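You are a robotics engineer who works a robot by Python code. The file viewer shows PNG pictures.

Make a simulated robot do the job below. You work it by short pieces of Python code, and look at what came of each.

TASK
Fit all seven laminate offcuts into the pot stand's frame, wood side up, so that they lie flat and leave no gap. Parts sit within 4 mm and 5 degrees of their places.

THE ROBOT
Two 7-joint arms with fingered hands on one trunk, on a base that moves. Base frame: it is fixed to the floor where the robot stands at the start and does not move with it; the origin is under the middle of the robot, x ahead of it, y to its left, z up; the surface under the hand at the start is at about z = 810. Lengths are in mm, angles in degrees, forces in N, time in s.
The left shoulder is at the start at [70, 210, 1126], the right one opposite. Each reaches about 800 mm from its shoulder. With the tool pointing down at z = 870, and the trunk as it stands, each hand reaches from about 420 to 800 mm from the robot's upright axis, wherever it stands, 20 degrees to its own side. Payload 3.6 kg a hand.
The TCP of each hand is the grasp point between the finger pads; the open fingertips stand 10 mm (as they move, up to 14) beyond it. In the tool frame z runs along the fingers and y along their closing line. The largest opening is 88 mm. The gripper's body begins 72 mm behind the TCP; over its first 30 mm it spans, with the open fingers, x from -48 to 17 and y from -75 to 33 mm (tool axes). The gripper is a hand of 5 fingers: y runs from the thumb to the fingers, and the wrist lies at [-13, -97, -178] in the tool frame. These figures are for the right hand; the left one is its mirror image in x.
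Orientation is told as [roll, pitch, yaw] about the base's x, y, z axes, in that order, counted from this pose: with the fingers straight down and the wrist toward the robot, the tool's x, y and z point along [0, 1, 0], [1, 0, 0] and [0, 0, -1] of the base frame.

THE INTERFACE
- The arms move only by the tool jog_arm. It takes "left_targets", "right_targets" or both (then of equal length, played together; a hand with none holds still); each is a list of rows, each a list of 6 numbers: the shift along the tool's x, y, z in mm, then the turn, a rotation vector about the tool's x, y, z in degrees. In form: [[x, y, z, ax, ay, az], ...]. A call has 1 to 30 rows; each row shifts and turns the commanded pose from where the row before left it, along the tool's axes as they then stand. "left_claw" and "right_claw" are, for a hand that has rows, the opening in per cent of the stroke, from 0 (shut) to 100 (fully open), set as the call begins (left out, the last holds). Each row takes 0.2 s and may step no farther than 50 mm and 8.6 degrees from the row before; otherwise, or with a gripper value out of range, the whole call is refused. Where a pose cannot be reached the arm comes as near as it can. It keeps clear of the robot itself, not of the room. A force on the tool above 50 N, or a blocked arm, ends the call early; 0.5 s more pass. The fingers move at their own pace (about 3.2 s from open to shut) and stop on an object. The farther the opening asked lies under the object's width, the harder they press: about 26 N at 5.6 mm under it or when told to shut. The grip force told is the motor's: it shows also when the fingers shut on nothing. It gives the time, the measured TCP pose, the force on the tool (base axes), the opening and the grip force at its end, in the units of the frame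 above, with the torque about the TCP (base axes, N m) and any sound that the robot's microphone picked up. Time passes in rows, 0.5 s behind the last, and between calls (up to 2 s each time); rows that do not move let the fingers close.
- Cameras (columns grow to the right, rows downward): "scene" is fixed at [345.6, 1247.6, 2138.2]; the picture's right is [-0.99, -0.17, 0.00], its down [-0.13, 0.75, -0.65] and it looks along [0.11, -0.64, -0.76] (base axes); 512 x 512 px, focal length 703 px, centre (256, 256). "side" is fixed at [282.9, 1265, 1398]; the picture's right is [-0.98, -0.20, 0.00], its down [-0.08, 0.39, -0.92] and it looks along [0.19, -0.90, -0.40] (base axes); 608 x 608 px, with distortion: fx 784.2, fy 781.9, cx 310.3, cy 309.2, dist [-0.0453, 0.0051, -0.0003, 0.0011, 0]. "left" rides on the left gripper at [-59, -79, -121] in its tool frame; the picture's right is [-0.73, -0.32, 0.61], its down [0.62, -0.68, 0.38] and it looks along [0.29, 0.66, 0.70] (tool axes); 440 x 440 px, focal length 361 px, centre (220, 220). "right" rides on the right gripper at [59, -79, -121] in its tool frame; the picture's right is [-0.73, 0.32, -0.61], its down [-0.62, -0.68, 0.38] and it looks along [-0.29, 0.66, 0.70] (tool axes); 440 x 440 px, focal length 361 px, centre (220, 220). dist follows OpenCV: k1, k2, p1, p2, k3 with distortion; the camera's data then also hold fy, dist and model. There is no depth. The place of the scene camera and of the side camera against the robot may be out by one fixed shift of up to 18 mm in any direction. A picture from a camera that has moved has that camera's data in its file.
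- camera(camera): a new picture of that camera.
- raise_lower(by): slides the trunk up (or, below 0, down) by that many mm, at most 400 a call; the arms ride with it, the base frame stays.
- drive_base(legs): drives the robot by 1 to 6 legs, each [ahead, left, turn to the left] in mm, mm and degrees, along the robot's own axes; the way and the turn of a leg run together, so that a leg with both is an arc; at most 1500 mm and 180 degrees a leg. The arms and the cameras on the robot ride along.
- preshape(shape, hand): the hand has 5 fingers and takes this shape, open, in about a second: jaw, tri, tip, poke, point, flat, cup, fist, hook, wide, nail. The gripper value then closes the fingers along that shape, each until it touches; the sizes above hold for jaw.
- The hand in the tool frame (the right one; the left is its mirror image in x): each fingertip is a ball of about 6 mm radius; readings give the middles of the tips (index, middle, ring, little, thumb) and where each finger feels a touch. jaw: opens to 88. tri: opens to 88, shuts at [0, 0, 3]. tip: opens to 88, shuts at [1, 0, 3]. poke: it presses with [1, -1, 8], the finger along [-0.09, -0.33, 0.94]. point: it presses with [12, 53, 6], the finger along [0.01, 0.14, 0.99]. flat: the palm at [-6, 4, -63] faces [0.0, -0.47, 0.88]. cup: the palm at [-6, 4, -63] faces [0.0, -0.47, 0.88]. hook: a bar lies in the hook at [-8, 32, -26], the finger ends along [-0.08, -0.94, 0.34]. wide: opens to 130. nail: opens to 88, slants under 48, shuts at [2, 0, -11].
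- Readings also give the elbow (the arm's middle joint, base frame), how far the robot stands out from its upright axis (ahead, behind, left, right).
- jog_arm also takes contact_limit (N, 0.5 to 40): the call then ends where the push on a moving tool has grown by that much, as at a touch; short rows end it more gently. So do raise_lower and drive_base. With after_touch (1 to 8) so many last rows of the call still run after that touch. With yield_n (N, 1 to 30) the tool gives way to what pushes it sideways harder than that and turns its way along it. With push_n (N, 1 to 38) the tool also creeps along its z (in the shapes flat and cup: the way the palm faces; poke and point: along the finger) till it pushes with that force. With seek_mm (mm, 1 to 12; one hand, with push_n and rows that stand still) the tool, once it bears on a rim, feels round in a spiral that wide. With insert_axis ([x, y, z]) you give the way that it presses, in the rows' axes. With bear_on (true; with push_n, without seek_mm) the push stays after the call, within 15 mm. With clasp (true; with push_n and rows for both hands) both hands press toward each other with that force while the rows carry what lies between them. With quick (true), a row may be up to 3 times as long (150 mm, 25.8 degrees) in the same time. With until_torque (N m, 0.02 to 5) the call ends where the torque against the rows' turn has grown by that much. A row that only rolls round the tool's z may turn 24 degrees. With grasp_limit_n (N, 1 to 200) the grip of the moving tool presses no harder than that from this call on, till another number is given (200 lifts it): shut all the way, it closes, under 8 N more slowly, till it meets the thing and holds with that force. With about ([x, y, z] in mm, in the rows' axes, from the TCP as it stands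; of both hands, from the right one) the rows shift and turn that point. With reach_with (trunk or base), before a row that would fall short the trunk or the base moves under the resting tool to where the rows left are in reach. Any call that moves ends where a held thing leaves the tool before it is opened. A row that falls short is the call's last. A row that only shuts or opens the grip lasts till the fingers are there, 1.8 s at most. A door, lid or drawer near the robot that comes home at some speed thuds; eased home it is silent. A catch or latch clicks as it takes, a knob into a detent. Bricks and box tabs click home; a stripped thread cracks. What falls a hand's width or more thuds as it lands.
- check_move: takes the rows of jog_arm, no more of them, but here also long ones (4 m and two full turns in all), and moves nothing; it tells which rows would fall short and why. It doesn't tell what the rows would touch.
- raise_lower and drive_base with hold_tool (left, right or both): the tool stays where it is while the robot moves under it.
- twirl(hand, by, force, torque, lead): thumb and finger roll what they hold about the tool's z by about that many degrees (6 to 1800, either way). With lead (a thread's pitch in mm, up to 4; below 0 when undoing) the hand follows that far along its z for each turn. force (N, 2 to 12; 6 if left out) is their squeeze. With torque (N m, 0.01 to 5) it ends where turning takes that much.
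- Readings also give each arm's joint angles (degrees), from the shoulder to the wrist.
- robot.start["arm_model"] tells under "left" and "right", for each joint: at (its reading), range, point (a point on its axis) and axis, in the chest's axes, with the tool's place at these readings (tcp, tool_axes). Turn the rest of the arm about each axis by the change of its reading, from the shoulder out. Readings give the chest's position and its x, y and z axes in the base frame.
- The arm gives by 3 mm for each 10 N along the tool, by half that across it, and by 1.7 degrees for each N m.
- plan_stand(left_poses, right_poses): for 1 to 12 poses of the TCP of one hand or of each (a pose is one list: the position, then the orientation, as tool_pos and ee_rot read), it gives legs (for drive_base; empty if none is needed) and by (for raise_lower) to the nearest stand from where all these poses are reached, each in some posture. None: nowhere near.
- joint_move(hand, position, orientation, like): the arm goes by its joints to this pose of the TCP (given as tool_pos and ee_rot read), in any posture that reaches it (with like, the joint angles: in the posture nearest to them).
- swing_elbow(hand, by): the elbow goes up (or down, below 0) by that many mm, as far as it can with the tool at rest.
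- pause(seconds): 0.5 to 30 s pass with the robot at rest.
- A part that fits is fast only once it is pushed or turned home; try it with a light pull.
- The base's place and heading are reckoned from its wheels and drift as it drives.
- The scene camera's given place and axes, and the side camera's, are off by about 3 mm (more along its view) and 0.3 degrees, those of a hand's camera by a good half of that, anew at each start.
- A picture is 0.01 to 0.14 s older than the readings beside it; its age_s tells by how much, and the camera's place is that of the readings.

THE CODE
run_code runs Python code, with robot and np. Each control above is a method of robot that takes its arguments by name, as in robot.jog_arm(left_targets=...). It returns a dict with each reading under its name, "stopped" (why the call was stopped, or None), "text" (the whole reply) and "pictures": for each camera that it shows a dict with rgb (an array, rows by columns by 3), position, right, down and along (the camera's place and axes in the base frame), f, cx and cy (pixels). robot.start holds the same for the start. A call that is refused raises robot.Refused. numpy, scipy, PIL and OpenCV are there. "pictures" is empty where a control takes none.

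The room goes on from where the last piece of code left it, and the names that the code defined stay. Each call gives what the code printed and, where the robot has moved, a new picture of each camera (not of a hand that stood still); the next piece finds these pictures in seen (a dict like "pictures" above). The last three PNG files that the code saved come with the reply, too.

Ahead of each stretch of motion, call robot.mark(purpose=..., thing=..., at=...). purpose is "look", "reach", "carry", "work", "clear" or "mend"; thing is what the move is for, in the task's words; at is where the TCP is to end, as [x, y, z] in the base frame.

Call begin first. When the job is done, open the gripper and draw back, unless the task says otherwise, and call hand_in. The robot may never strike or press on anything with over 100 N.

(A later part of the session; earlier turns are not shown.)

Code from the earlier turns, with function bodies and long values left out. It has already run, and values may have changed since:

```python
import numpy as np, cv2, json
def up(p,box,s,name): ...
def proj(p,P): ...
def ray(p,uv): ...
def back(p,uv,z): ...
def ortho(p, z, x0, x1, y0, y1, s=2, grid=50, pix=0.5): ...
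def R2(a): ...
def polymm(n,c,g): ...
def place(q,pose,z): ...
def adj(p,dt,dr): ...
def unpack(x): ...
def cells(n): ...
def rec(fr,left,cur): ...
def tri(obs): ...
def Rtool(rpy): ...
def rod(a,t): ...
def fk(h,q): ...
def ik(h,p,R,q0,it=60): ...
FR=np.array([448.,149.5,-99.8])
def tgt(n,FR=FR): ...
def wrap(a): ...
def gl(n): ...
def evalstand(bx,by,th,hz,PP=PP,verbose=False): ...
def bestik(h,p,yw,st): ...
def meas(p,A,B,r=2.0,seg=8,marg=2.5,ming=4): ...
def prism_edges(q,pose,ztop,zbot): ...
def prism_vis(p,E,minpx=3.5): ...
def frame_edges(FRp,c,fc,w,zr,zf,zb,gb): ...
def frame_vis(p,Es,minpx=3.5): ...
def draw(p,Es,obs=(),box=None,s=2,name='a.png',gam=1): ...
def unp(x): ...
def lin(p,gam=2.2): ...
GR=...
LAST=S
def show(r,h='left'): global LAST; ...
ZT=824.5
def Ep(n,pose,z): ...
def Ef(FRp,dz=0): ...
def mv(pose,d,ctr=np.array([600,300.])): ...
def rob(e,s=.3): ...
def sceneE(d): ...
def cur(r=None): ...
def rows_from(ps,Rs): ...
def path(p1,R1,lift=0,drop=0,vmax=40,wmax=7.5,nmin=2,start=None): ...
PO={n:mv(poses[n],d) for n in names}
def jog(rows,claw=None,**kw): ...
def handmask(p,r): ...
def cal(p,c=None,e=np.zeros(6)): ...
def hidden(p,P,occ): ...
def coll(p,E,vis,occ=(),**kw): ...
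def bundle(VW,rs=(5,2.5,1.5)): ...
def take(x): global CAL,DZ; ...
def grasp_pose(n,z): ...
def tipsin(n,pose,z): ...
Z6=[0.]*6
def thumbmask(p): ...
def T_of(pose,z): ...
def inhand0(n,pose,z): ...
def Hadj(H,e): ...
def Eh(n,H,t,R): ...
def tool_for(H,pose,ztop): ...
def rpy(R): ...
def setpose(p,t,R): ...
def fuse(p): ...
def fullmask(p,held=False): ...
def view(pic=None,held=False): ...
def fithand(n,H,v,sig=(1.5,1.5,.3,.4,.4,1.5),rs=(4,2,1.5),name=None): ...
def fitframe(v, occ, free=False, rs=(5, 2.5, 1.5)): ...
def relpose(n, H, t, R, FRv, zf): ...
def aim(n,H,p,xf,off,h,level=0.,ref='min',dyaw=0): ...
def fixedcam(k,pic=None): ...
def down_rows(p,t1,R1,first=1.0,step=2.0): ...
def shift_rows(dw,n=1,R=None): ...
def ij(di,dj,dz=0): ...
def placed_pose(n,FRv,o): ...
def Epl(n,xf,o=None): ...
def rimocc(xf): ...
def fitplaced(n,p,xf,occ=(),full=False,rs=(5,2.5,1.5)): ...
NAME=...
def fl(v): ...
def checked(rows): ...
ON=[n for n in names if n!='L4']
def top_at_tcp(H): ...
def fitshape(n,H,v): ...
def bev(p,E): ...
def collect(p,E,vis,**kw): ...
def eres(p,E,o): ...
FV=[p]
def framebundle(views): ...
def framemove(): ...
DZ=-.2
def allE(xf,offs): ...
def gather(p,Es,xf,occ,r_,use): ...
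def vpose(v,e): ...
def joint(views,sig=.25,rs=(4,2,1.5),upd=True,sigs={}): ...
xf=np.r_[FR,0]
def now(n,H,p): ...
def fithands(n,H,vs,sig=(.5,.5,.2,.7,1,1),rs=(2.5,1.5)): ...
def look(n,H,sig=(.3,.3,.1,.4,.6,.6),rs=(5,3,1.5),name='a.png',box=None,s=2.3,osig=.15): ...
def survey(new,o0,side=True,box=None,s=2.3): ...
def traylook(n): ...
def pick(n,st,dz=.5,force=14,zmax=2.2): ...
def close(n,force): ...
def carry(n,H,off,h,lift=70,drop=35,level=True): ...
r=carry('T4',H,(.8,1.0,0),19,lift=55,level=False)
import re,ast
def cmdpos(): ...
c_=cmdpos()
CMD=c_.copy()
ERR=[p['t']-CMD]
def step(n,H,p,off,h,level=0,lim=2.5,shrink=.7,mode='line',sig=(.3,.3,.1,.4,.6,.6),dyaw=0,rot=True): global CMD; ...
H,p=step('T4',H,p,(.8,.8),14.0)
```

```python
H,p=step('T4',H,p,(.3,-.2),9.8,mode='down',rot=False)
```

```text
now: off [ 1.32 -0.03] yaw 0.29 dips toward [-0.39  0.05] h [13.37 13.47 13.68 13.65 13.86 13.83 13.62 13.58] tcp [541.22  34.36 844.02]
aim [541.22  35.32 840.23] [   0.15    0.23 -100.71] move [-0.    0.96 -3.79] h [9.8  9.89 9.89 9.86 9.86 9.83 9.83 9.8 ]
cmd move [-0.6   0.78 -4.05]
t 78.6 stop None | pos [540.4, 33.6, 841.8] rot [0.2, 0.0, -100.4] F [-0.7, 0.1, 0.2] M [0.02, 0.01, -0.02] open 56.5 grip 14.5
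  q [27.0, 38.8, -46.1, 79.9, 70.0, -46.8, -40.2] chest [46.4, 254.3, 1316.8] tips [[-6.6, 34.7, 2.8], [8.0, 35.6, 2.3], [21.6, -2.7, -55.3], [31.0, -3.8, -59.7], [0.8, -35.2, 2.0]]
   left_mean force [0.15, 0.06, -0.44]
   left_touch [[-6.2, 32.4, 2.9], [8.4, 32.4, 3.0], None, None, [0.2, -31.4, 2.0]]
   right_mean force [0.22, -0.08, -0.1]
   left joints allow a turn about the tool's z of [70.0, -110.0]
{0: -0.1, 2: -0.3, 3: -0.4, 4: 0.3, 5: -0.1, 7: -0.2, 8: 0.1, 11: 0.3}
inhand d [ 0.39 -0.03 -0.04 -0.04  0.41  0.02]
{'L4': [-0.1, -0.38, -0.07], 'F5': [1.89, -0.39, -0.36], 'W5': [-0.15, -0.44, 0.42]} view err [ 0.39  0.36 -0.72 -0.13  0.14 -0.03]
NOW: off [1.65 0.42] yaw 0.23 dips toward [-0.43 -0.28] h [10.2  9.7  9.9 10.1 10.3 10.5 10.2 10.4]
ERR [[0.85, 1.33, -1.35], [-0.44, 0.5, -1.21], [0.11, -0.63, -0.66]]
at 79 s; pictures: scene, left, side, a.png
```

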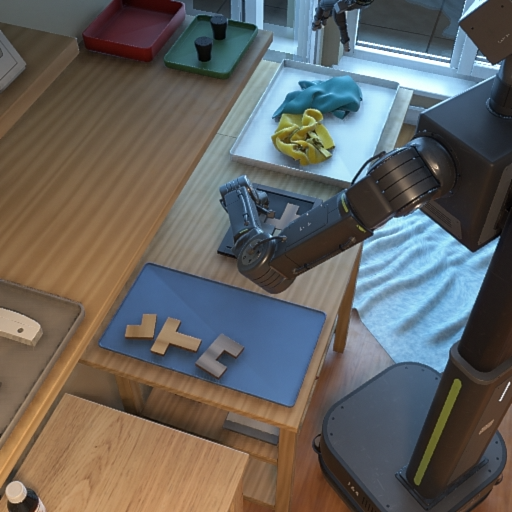

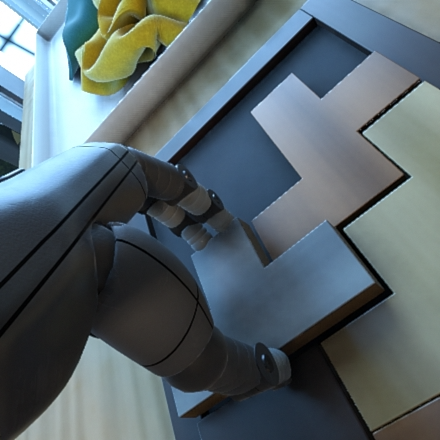

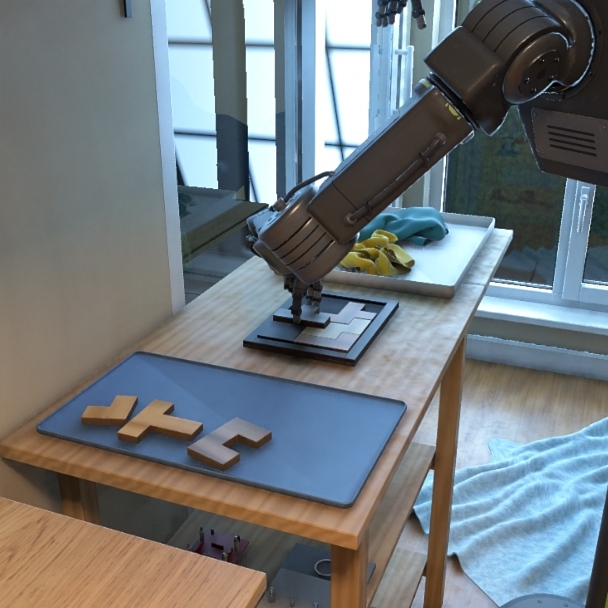

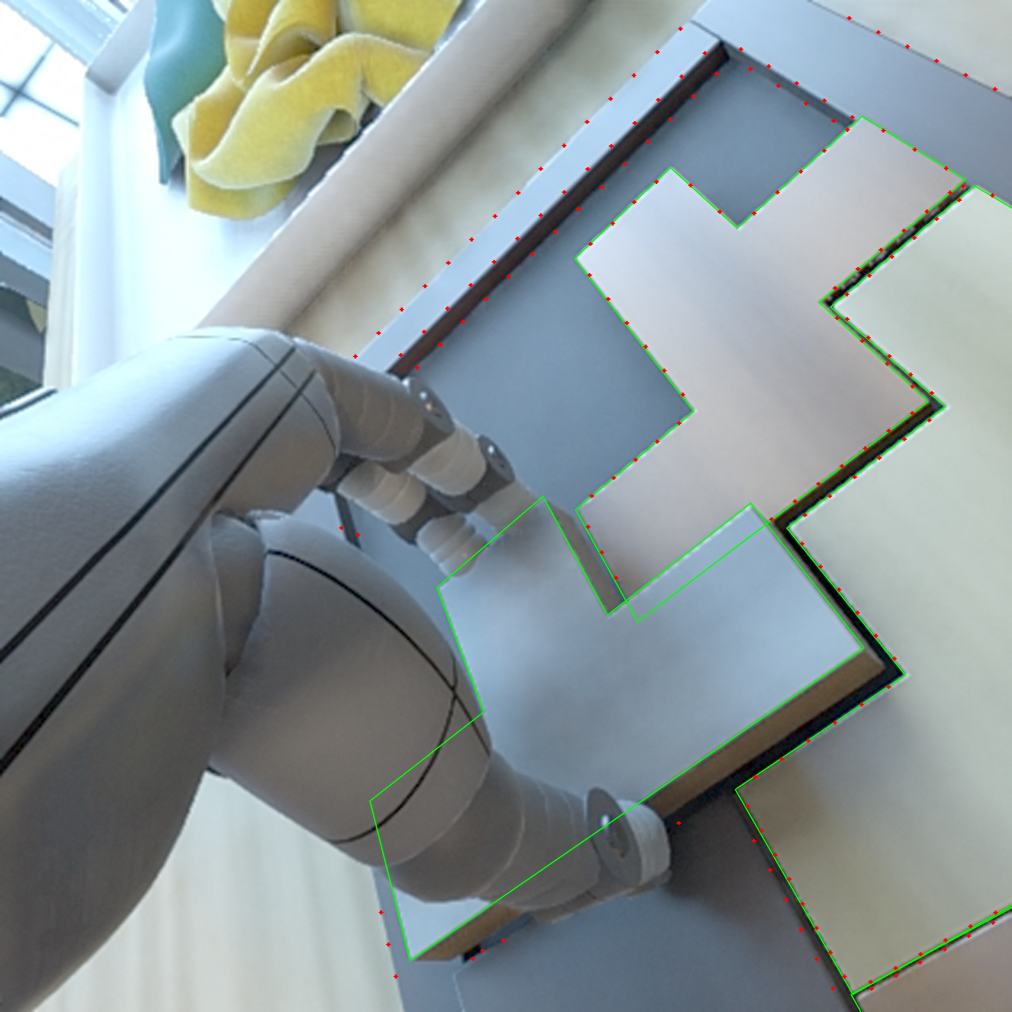

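```python
H,p=step('T4',H,p,(-.8,-.9),9.8,rot=False)
```

```text
now: off [1.65 0.42] yaw 0.23 dips toward [-0.43 -0.28] h [10.16  9.7   9.94 10.09 10.34 10.49 10.24 10.4 ] tcp [541.18  34.01 840.52]
aim [540.29  36.58 840.39] [   0.07    0.27 -100.69] move [-0.89  2.57 -0.13] h [10.27  9.8   9.8   9.96  9.96 10.11 10.11 10.27]
cmd move [-0.92  1.61  0.08]
t 79.6 stop None | pos [539.3, 35.3, 841.0] rot [0.2, 0.0, -100.4] F [-0.6, 0.1, -0.4] M [-0.01, -0.02, -0.02] open 56.4 grip 14.0
  q [26.7, 39.0, -46.1, 80.4, 69.9, -46.7, -40.0] chest [46.4, 254.2, 1316.8] tips [[-6.6, 34.7, 2.8], [8.0, 35.6, 2.3], [21.6, -2.7, -55.3], [31.0, -3.8, -59.7], [0.5, -34.7, 3.0]]
   left_mean force [0.05, -0.47, -0.92]
   left_touch [[-6.7, 32.7, 3.4], [7.6, 32.2, 3.5], None, None, [0.5, -31.7, 3.2]]
   right_mean force [-0.15, -0.58, 0.24]
   left joints allow a turn about the tool's z of [70.0, -110.0]
{0: -0.1, 2: -0.3, 3: -0.2, 4: 0.3, 5: -0.2, 7: -0.3, 8: 0.1, 11: -0.3}
inhand d [-0.08 -0.06 -0.04  0.04 -0.03 -0.05]
{'L4': [0.23, -0.38, -0.26], 'F5': [1.79, -0.38, -0.35], 'W5': [-0.34, -0.51, 0.51]} view err [ 0.13 -0.   -0.34 -0.16  0.15 -0.05]
NOW: off [-0.06 -1.  ] yaw 0.34 dips toward [-0.43 -0.28] h [10.2  9.7  9.9 10.1 10.3 10.5 10.2 10.4]
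ERR [[0.85, 1.33, -1.35], [-0.44, 0.5, -1.21], [0.11, -0.63, -0.66], [-0.01, -0.38, -0.77]]
at 80 s; pictures: scene, side, a.png
```

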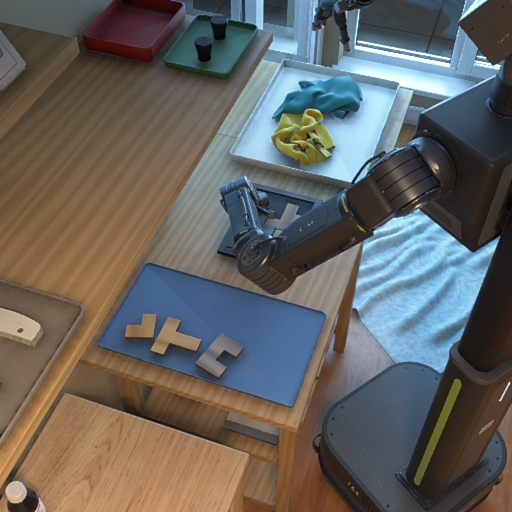

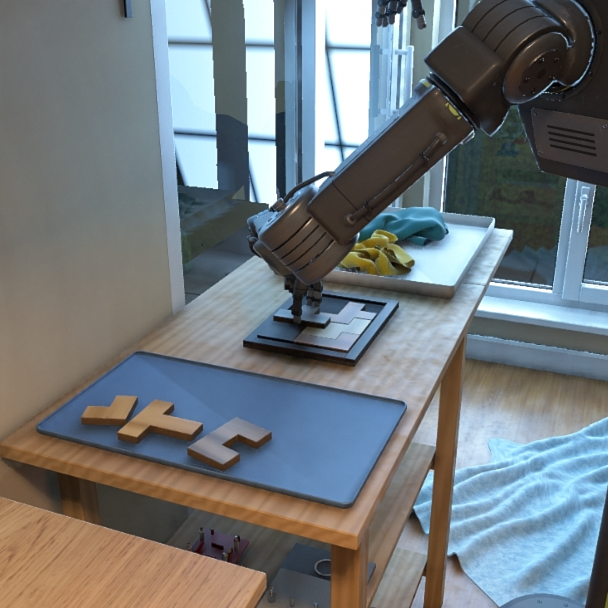

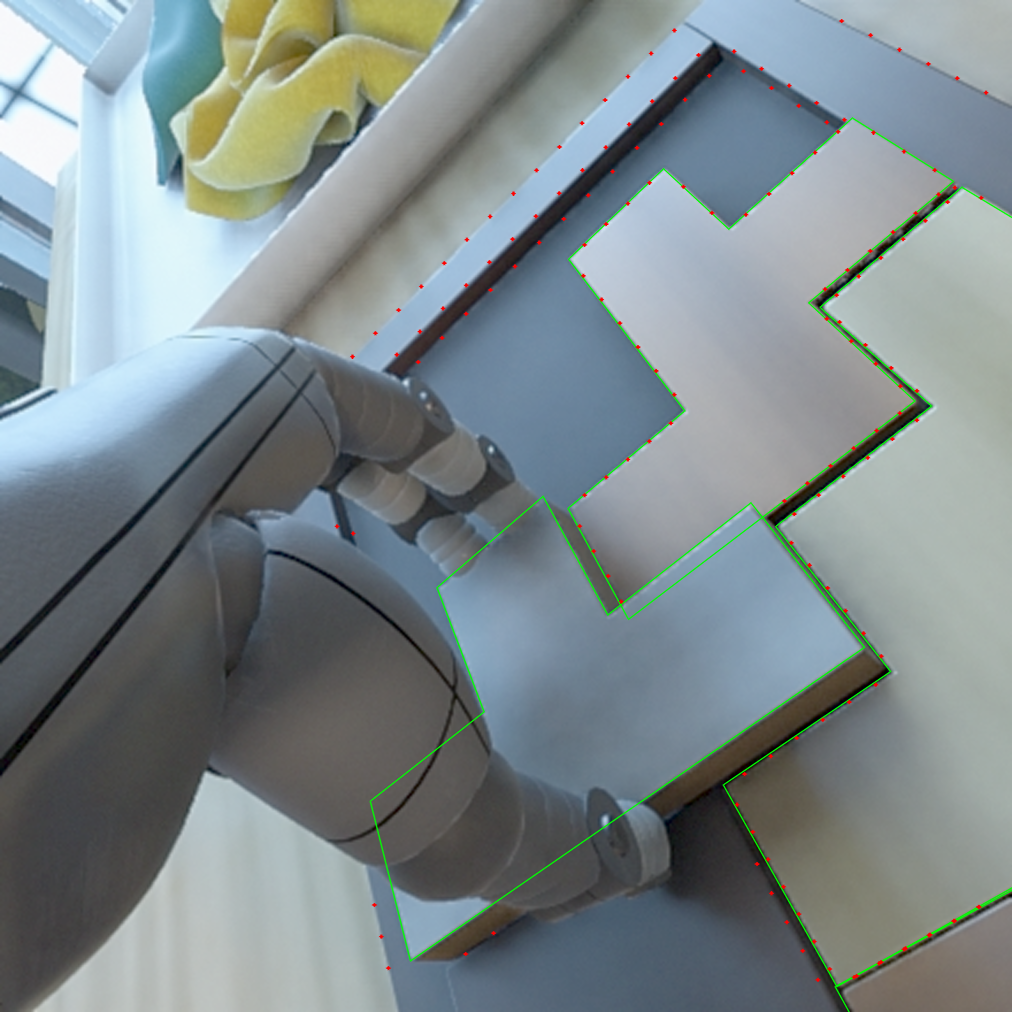

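```python
t_,_=cur(); robot.mark(purpose='clear',thing=NAME['T4'],at=fl(t_+[0,0,15]))
r=jog([Z6]+shift_rows([0,0,5])+shift_rows([0,0,10],1),claw=85)
p=survey('T4',(0,-.9,.3))
```

```text
t 81.5 stop None | pos [540.6, 36.7, 856.2] rot [0.2, 0.0, -100.3] F [0.2, -0.5, 1.1] M [-0.05, 0.03, 0.0] open 75.5 grip 0.2
  q [27.0, 40.5, -45.7, 83.5, 69.2, -48.1, -37.4] chest [46.3, 254.4, 1316.8] tips [[-8.6, 42.8, 3.0], [6.5, 43.3, 3.2], [21.0, -6.2, -46.8], [30.2, -7.0, -51.7], [-0.4, -44.2, 2.0]]
   left joints allow a turn about the tool's z of [80.0, -110.0]
{'L4': [0.2, -0.38, -0.24], 'F5': [1.69, -0.41, -0.24], 'W5': [-0.34, -0.57, 0.5], 'T4': [0.06, -0.32, -0.02]} view err [-1.15  0.11 -0.11 -0.14  0.09 -0.  ]
T4 placed [-0.43 -0.7   0.02  0.98 -0.01 -0.45] sd [0.23 0.16 0.17 0.46 0.39 0.35] n 44 med 0.03
at 82 s; pictures: scene, left, side, a.png, b.png
```

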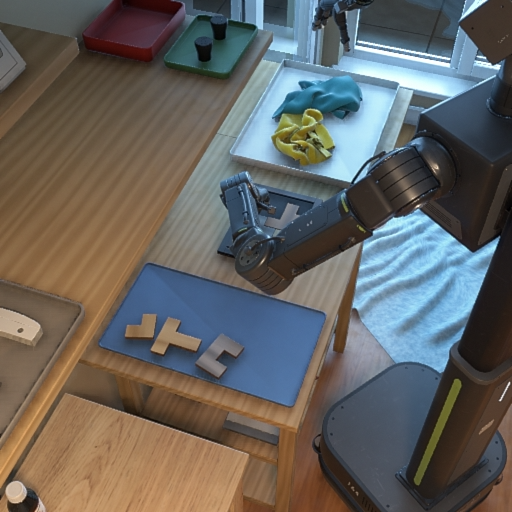

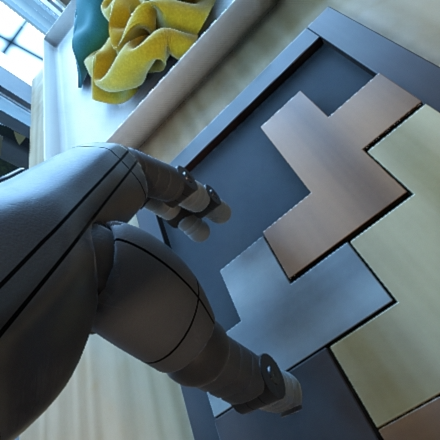

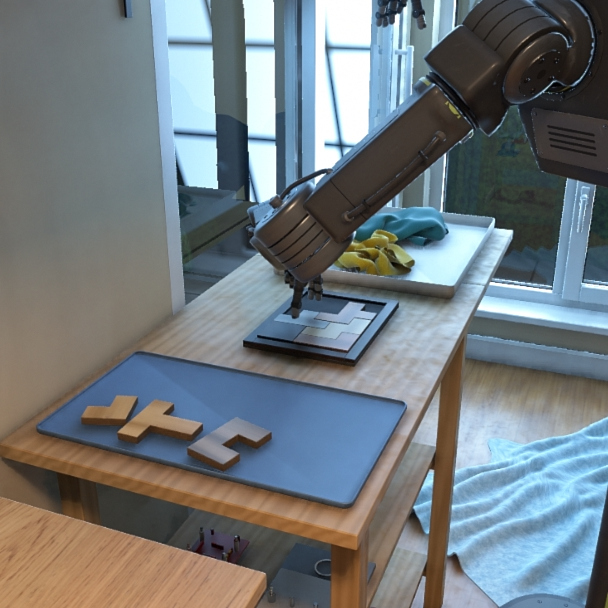

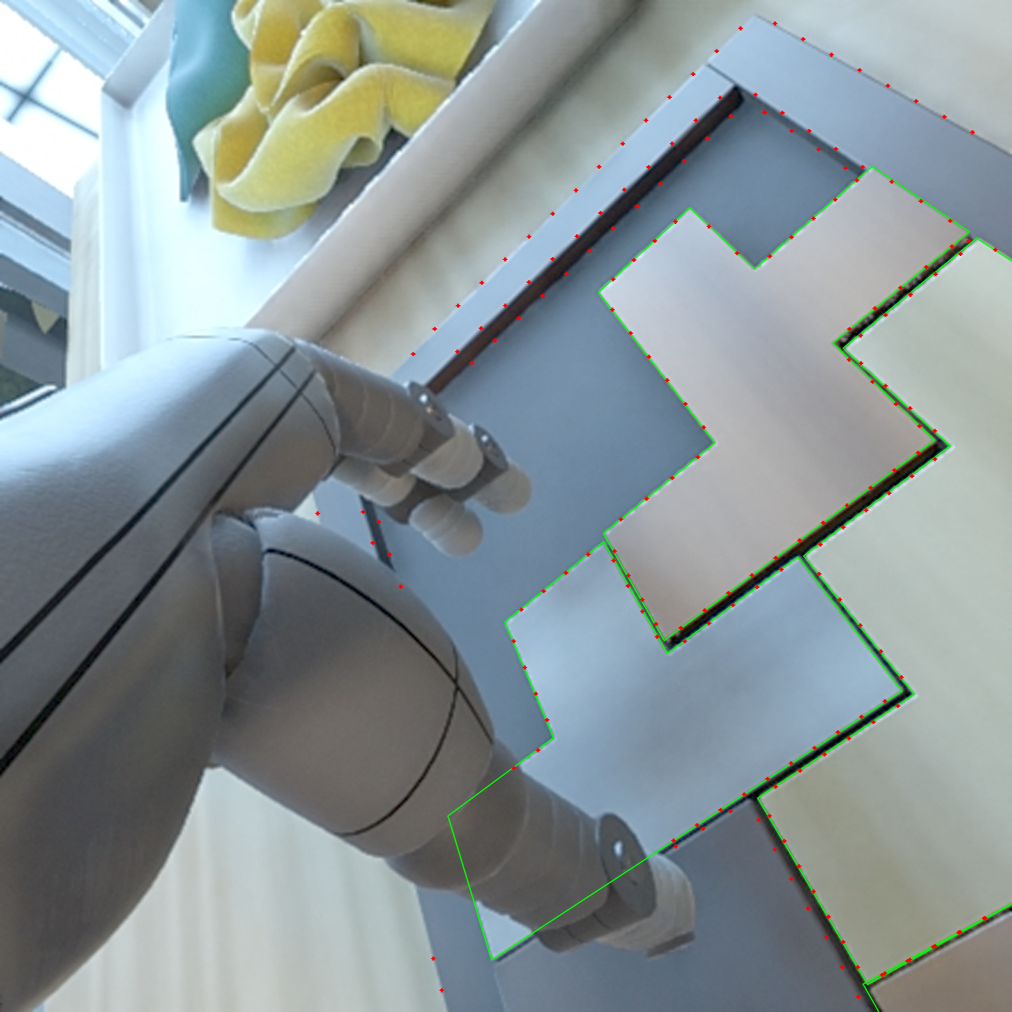

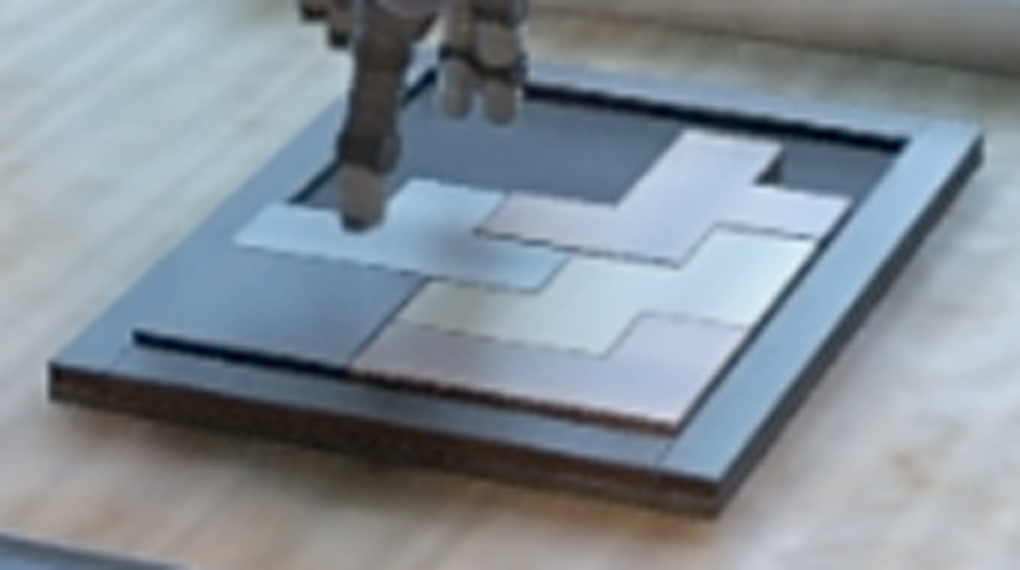

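```python
GR['V3']=((6.46,4),0)
def reach(n,claw=None,z=844,lift=15,drop=25):
    pg,yw=grasp_pose(n,z); print(pg,yw)
    rows=path(pg,yw,lift=lift,drop=drop)+[Z6]
    if checked(rows+shift_rows([0,0,824-z],R=Rtool([0,0,yw]))):
        robot.mark(purpose='reach',thing=NAME[n],at=fl([pg[0],pg[1],825.5]))
        jog(rows,claw=claw); st=traylook(n); c=cmdpos(); print(st[0],rpy(st[1]),'cmd',c); return (st[0]+c)/2,st[1]
st=reach('V3')
```

```text
[734.23 383.9  844.  ] -82.3741514743066
t 85.1 stop None | pos [736.5, 381.0, 845.5] rot [0.0, 0.3, -82.8] F [0.2, -0.6, 0.3] M [-0.02, 0.01, -0.01] open 75.5 grip 0.1
  q [16.0, 57.0, -19.1, 37.8, 110.6, -62.0, -94.7] chest [48.6, 254.7, 1316.2] tips [[-8.6, 42.8, 3.0], [6.5, 43.3, 3.2], [21.0, -6.2, -46.8], [30.2, -7.0, -51.7], [-0.4, -44.2, 2.0]]
   left joints allow a turn about the tool's z of [10.0, -40.0]
V3 seen [713.11 413.71 -82.19 824.89] d [0.25 0.38 0.18 0.59]
tips [[78.3, 9.7, 18.0], [78.9, 24.8, 17.8], [-8.6, 18.8, 19.4]]
[736.56 381.21 844.83] [  0.03   0.27 -82.8 ] cmd [735.94 382.37 844.04]
at 85 s; pictures: scene, left, side, a.png
```

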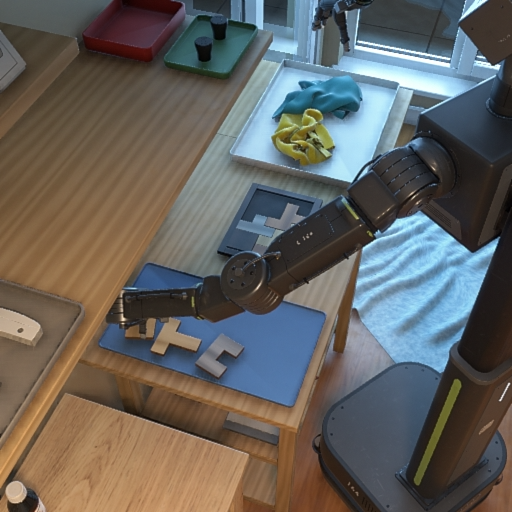

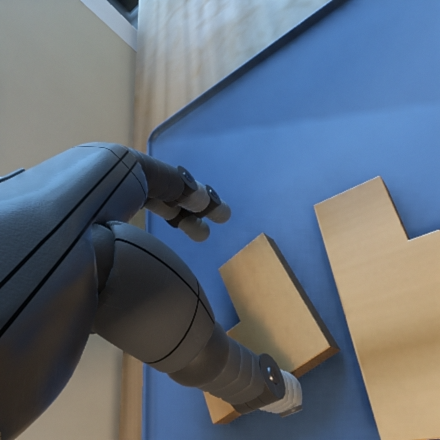

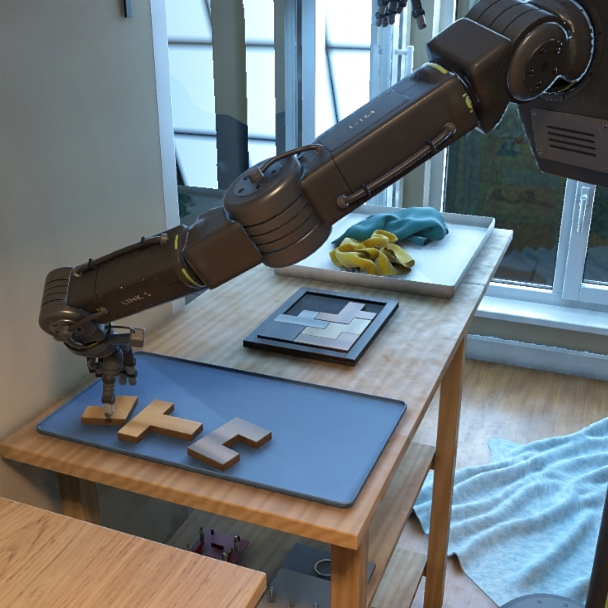

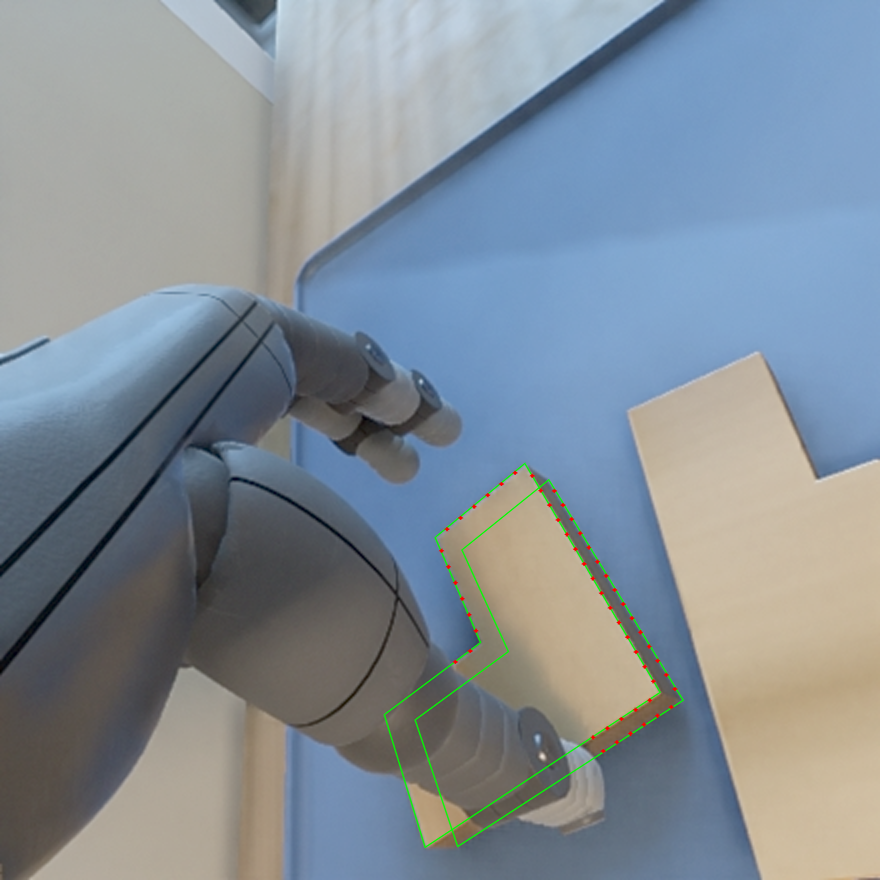

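```python
H=pick('V3',st,dz=1.6,zmax=2.7)
```

```text
t 86.6 stop None | pos [735.6, 382.7, 825.7] rot [0.1, 0.0, -82.4] F [0.0, 0.2, 0.0] M [0.0, -0.01, 0.04] open 75.5 grip 0.1
  q [20.4, 53.4, -19.6, 29.2, 109.3, -63.1, -99.7] chest [48.8, 254.6, 1316.2] tips [[-8.6, 42.8, 3.0], [6.5, 43.3, 3.2], [21.0, -6.2, -46.8], [30.2, -7.0, -51.7], [-0.4, -44.2, 2.0]]
   left joints allow a turn about the tool's z of [0.0, -40.0]
tips [[76.5, 9.3, -1.6], [77.1, 24.4, -1.8], [-10.4, 17.8, -0.6]] z over top 1.2951561222520922
t 88.4 stop None | pos [735.7, 382.5, 825.2] rot [-0.1, -0.3, -82.3] F [0.7, 0.1, 1.3] M [0.04, 0.0, -0.01] open 59.5 grip 13.8
  q [21.2, 53.0, -19.5, 27.8, 109.4, -63.7, -100.7] chest [48.6, 254.6, 1316.2] tips [[-6.8, 36.1, 4.1], [7.3, 36.0, 3.1], [20.5, -6.4, -50.7], [30.0, -6.7, -55.5], [0.9, -34.8, 2.7]]
   left_mean force [0.17, 0.0, 0.16]
   left_touch [[-7.0, 31.9, 4.4], [7.5, 31.9, 3.5], None, None, [-0.4, -30.9, 2.9]]
   right_mean force [0.24, 0.07, 0.03]
   left joints allow a turn about the tool's z of [0.0, -40.0]
inhand d [ 0.57  1.73  0.19 -1.33  1.28 -0.73] sd [0.07 0.11 0.17 0.24 0.17 0.12] n 73 med 0.12
top face at tool z 1.29 tilt [-1.38 -1.03]
at 88 s; pictures: scene, left, side, a.png
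```

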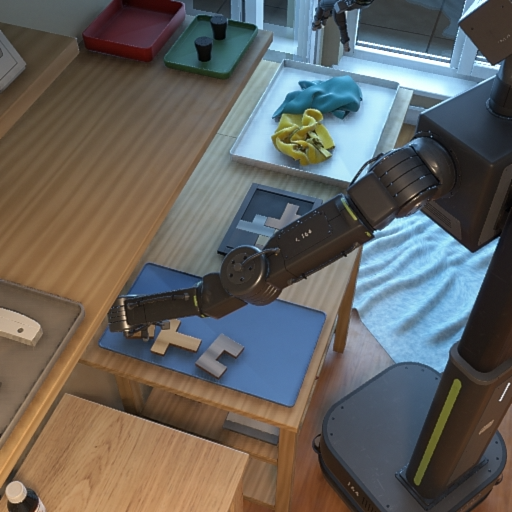

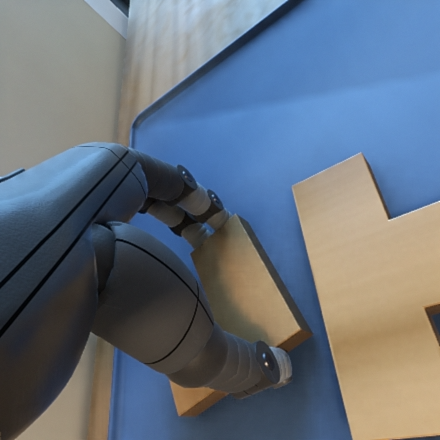

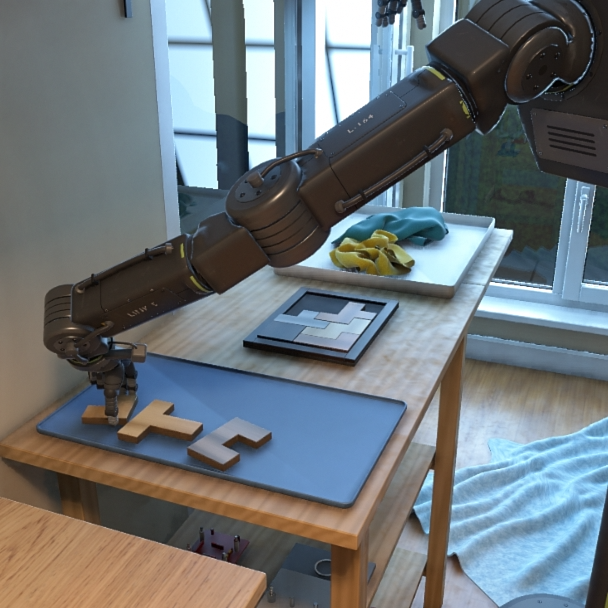

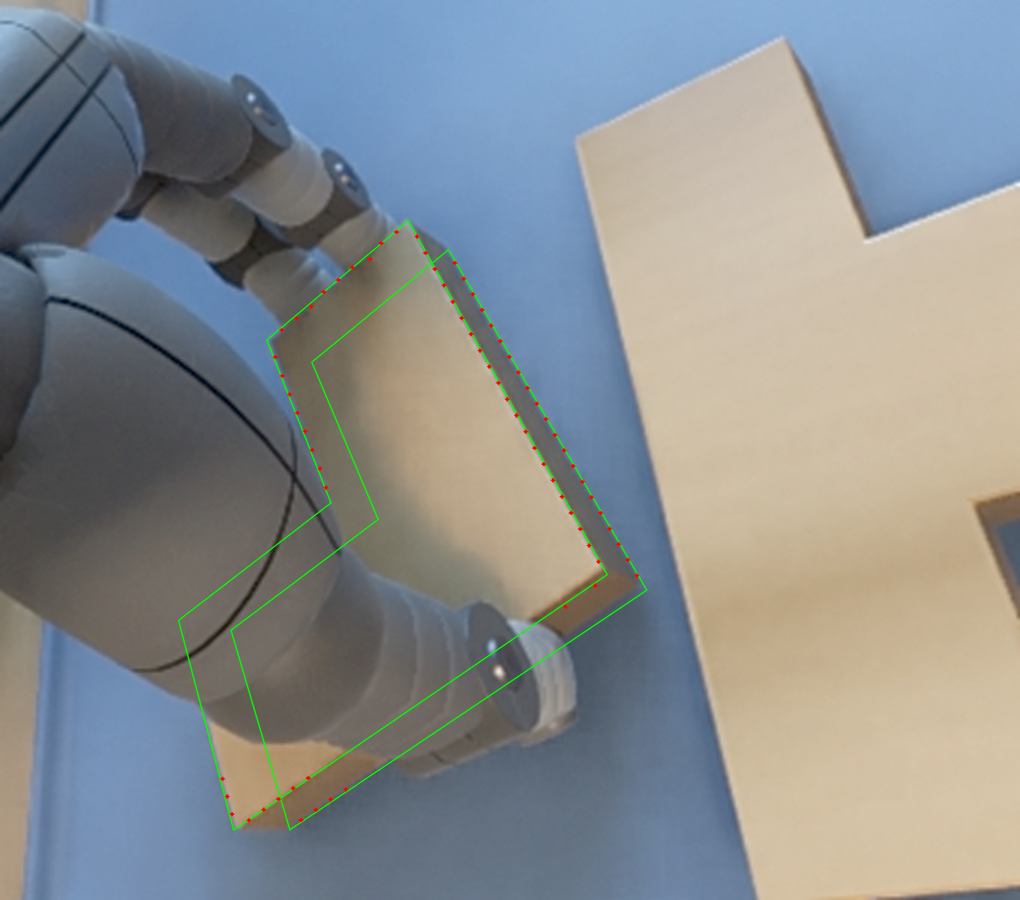

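```python
vg=view(held=True); o_,Q_=T_of(PO['V3'],ZT+DZ)
H=fithand('V3',(vg['R'].T@(o_-vg['t'])+[0,2,0],vg['R'].T@Q_),vg,sig=(1.5,1.5,.4,.5,.5,2.5),rs=(10,6,4,2,1.5),name='b.png'); top_at_tcp(H)
ON.remove('V3')
r=carry('V3',H,(-1,-1,0),17,lift=45,drop=45,level=False)
if r and not r['stopped']:
    H,p=look('V3',H,sig=(.5,.5,.3,1,2,1),rs=(8,5,3,1.5),osig=.3); top_at_tcp(H)
    CMD=cmdpos(); ERR=[p['t']-CMD]; print(ERR)
```

```text
inhand d [ 0.53  0.18  0.12 -0.49  0.95 -1.16] sd [0.07 0.08 0.16 0.14 0.15 0.07] n 80 med 0.19
top face at tool z 1.18 tilt [-1.05 -0.19]
[535.37 -74.56 846.18] [  0.     0.   -11.35]
t 93.8 stop None | pos [537.9, -71.4, 846.2] rot [0.4, 0.0, -11.3] F [0.8, 0.0, -0.5] M [-0.02, 0.0, 0.03] open 58.2 grip 14.0
  q [29.5, 4.9, -38.6, 67.1, -13.4, -74.6, 71.1] chest [47.0, 252.6, 1315.8] tips [[-6.8, 36.1, 4.1], [7.3, 36.0, 3.1], [21.0, -4.1, -54.9], [31.9, -5.4, -60.0], [0.9, -34.8, 2.7]]
   left_touch [[-8.0, 31.8, 4.1], [7.3, 32.1, 3.0], None, None, [0.3, -31.0, 3.4]]
   left joints allow a turn about the tool's z of [120.0, -20.0]
{0: -0.3, 1: -0.1, 2: -0.1, 4: 0.0, 5: -0.4, 6: 0.2, 11: 0.1}
inhand d [-0.12 -0.18  0.06 -0.05  1.02  0.15]
{'L4': [0.2, -0.38, -0.24], 'F5': [1.69, -0.41, -0.24], 'W5': [-0.34, -0.57, 0.5], 'T4': [-0.51, -0.06, 0.16]} view err [-0.62  0.02 -0.11 -0.23  0.13 -0.08]
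NOW: off [-5.44  0.3 ] yaw -0.17 dips toward [ 2.1  -0.16] h [15.5 15.7 16.8 16.8 17.9 17.8]
top face at tool z 1.23 tilt [-2.07 -0.24]
[array([1.93, 3.21, 0.29])]
at 94 s; pictures: scene, left, side, b.png, a.png
```

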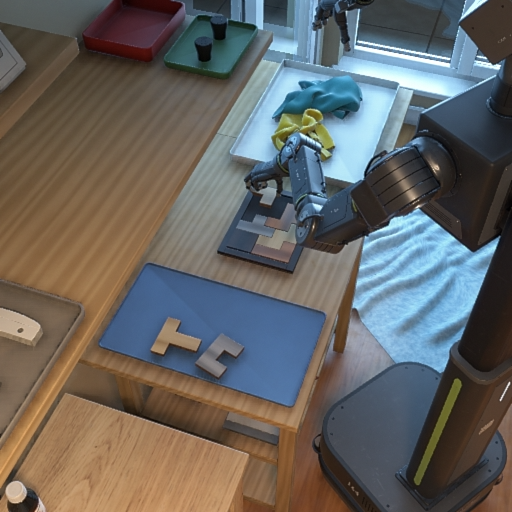

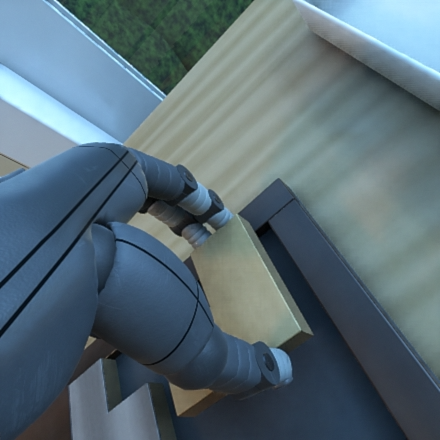

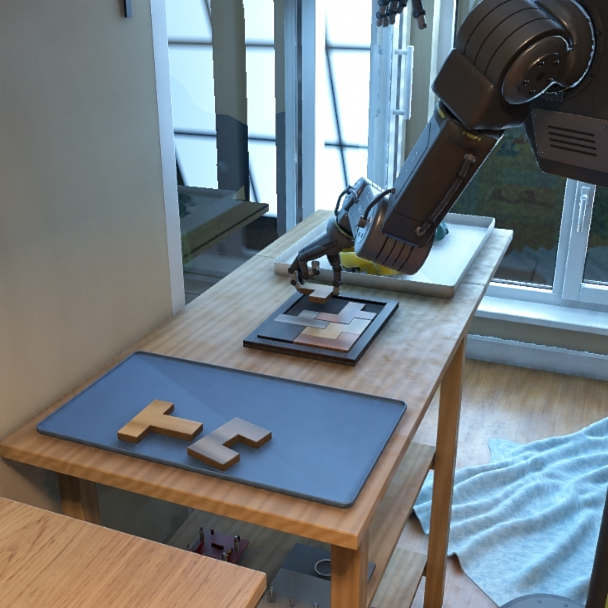

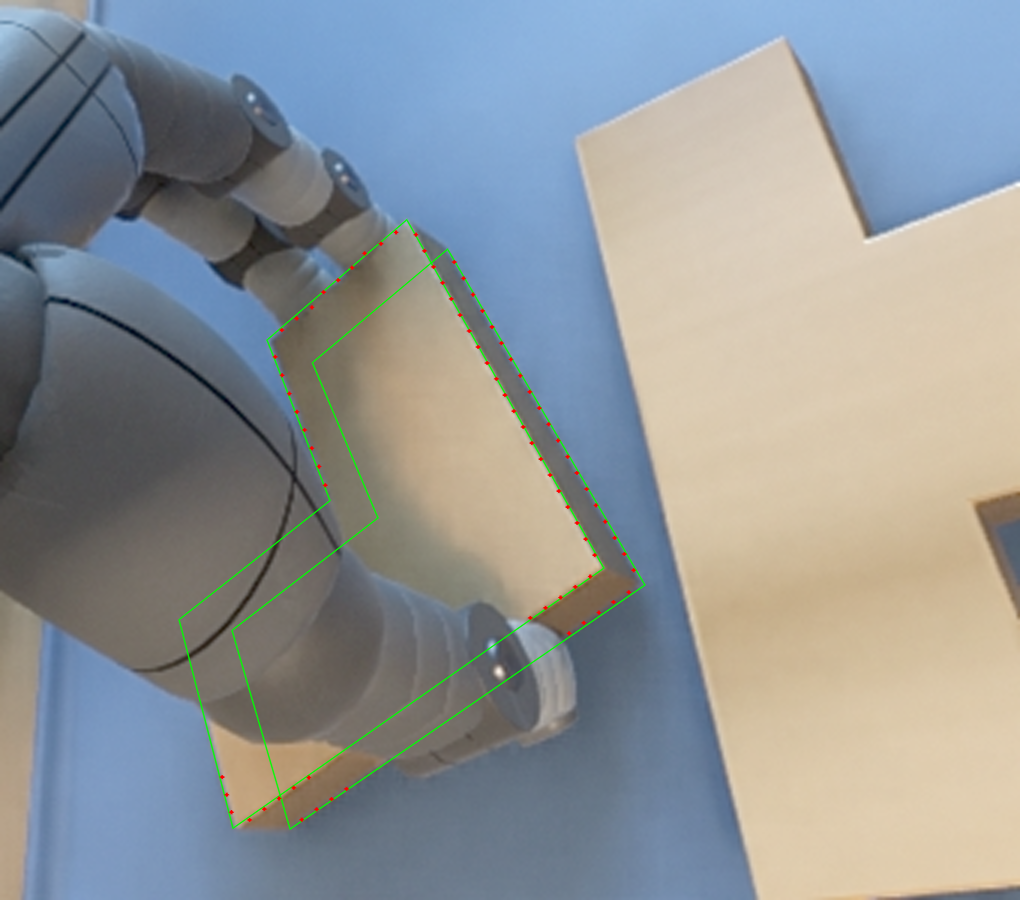

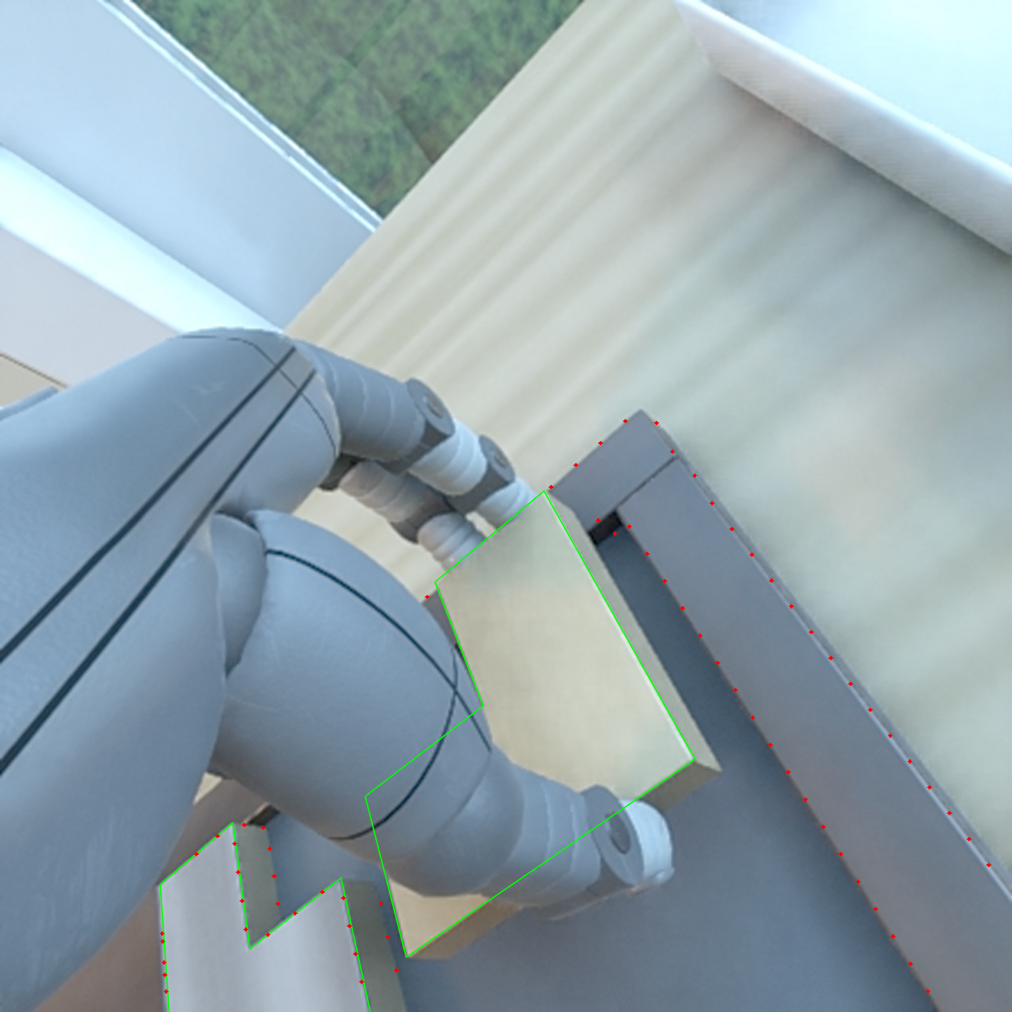

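```python
H=Hadj(H,np.array([0,0,0,0,-1.8,0]))
H,p=step('V3',H,p,(-2,-1.8),5.9,shrink=.4,sig=(.5,.3,.1,.4,.1,.6))
```

```text
now: off [-5.24  0.3 ] yaw -0.17 dips toward [ 0.3  -0.12] h [16.09 16.22 16.39 16.32 16.49 16.42] tcp [537.52 -70.6  845.55]
aim [534.95 -73.44 835.29] [  0.03   0.24 -11.2 ] move [ -2.57  -2.83 -10.25] h [5.9  5.91 6.07 6.07 6.24 6.23]
cmd move [ -2.02  -1.92 -10.17]
t 95.2 stop None | pos [534.4, -74.0, 835.9] rot [0.4, 0.2, -10.9] F [0.2, 0.7, 0.7] M [-0.01, 0.0, -0.04] open 59.0 grip 13.8
  q [29.7, 3.7, -38.9, 64.1, -14.5, -73.1, 72.6] chest [46.9, 252.6, 1315.8] tips [[-6.8, 36.1, 4.1], [7.6, 35.0, 3.0], [21.0, -4.1, -54.9], [31.9, -5.4, -60.0], [0.9, -34.8, 2.7]]
   left_mean force [-0.16, 0.1, 0.1]
   left_touch [[-7.0, 31.9, 4.3], [8.1, 31.9, 2.8], None, None, [-0.2, -31.4, 3.3]]
   right_mean force [-0.04, 0.08, -0.04]
   left joints allow a turn about the tool's z of [120.0, -30.0]
{0: -0.6, 1: -0.0, 2: -0.2, 4: -0.9, 5: -0.2, 6: 0.4, 11: 0.2}
inhand d [ 0.55  0.03 -0.03 -0.03  0.09  0.39]
{'L4': [0.2, -0.38, -0.24], 'F5': [1.69, -0.41, -0.24], 'W5': [-0.34, -0.57, 0.5], 'T4': [-0.13, -0.23, 0.03]} view err [-0.46 -0.07 -0.18 -0.38  0.09 -0.03]
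NOW: off [-2.38 -2.91] yaw -0.14 dips toward [ 0.3  -0.11] h [5.6 5.7 5.9 5.8 6.  5.9]
ERR [[1.93, 3.21, 0.29], [0.17, 2.34, -0.08]]
at 95 s; pictures: scene, left, side, a.png
```

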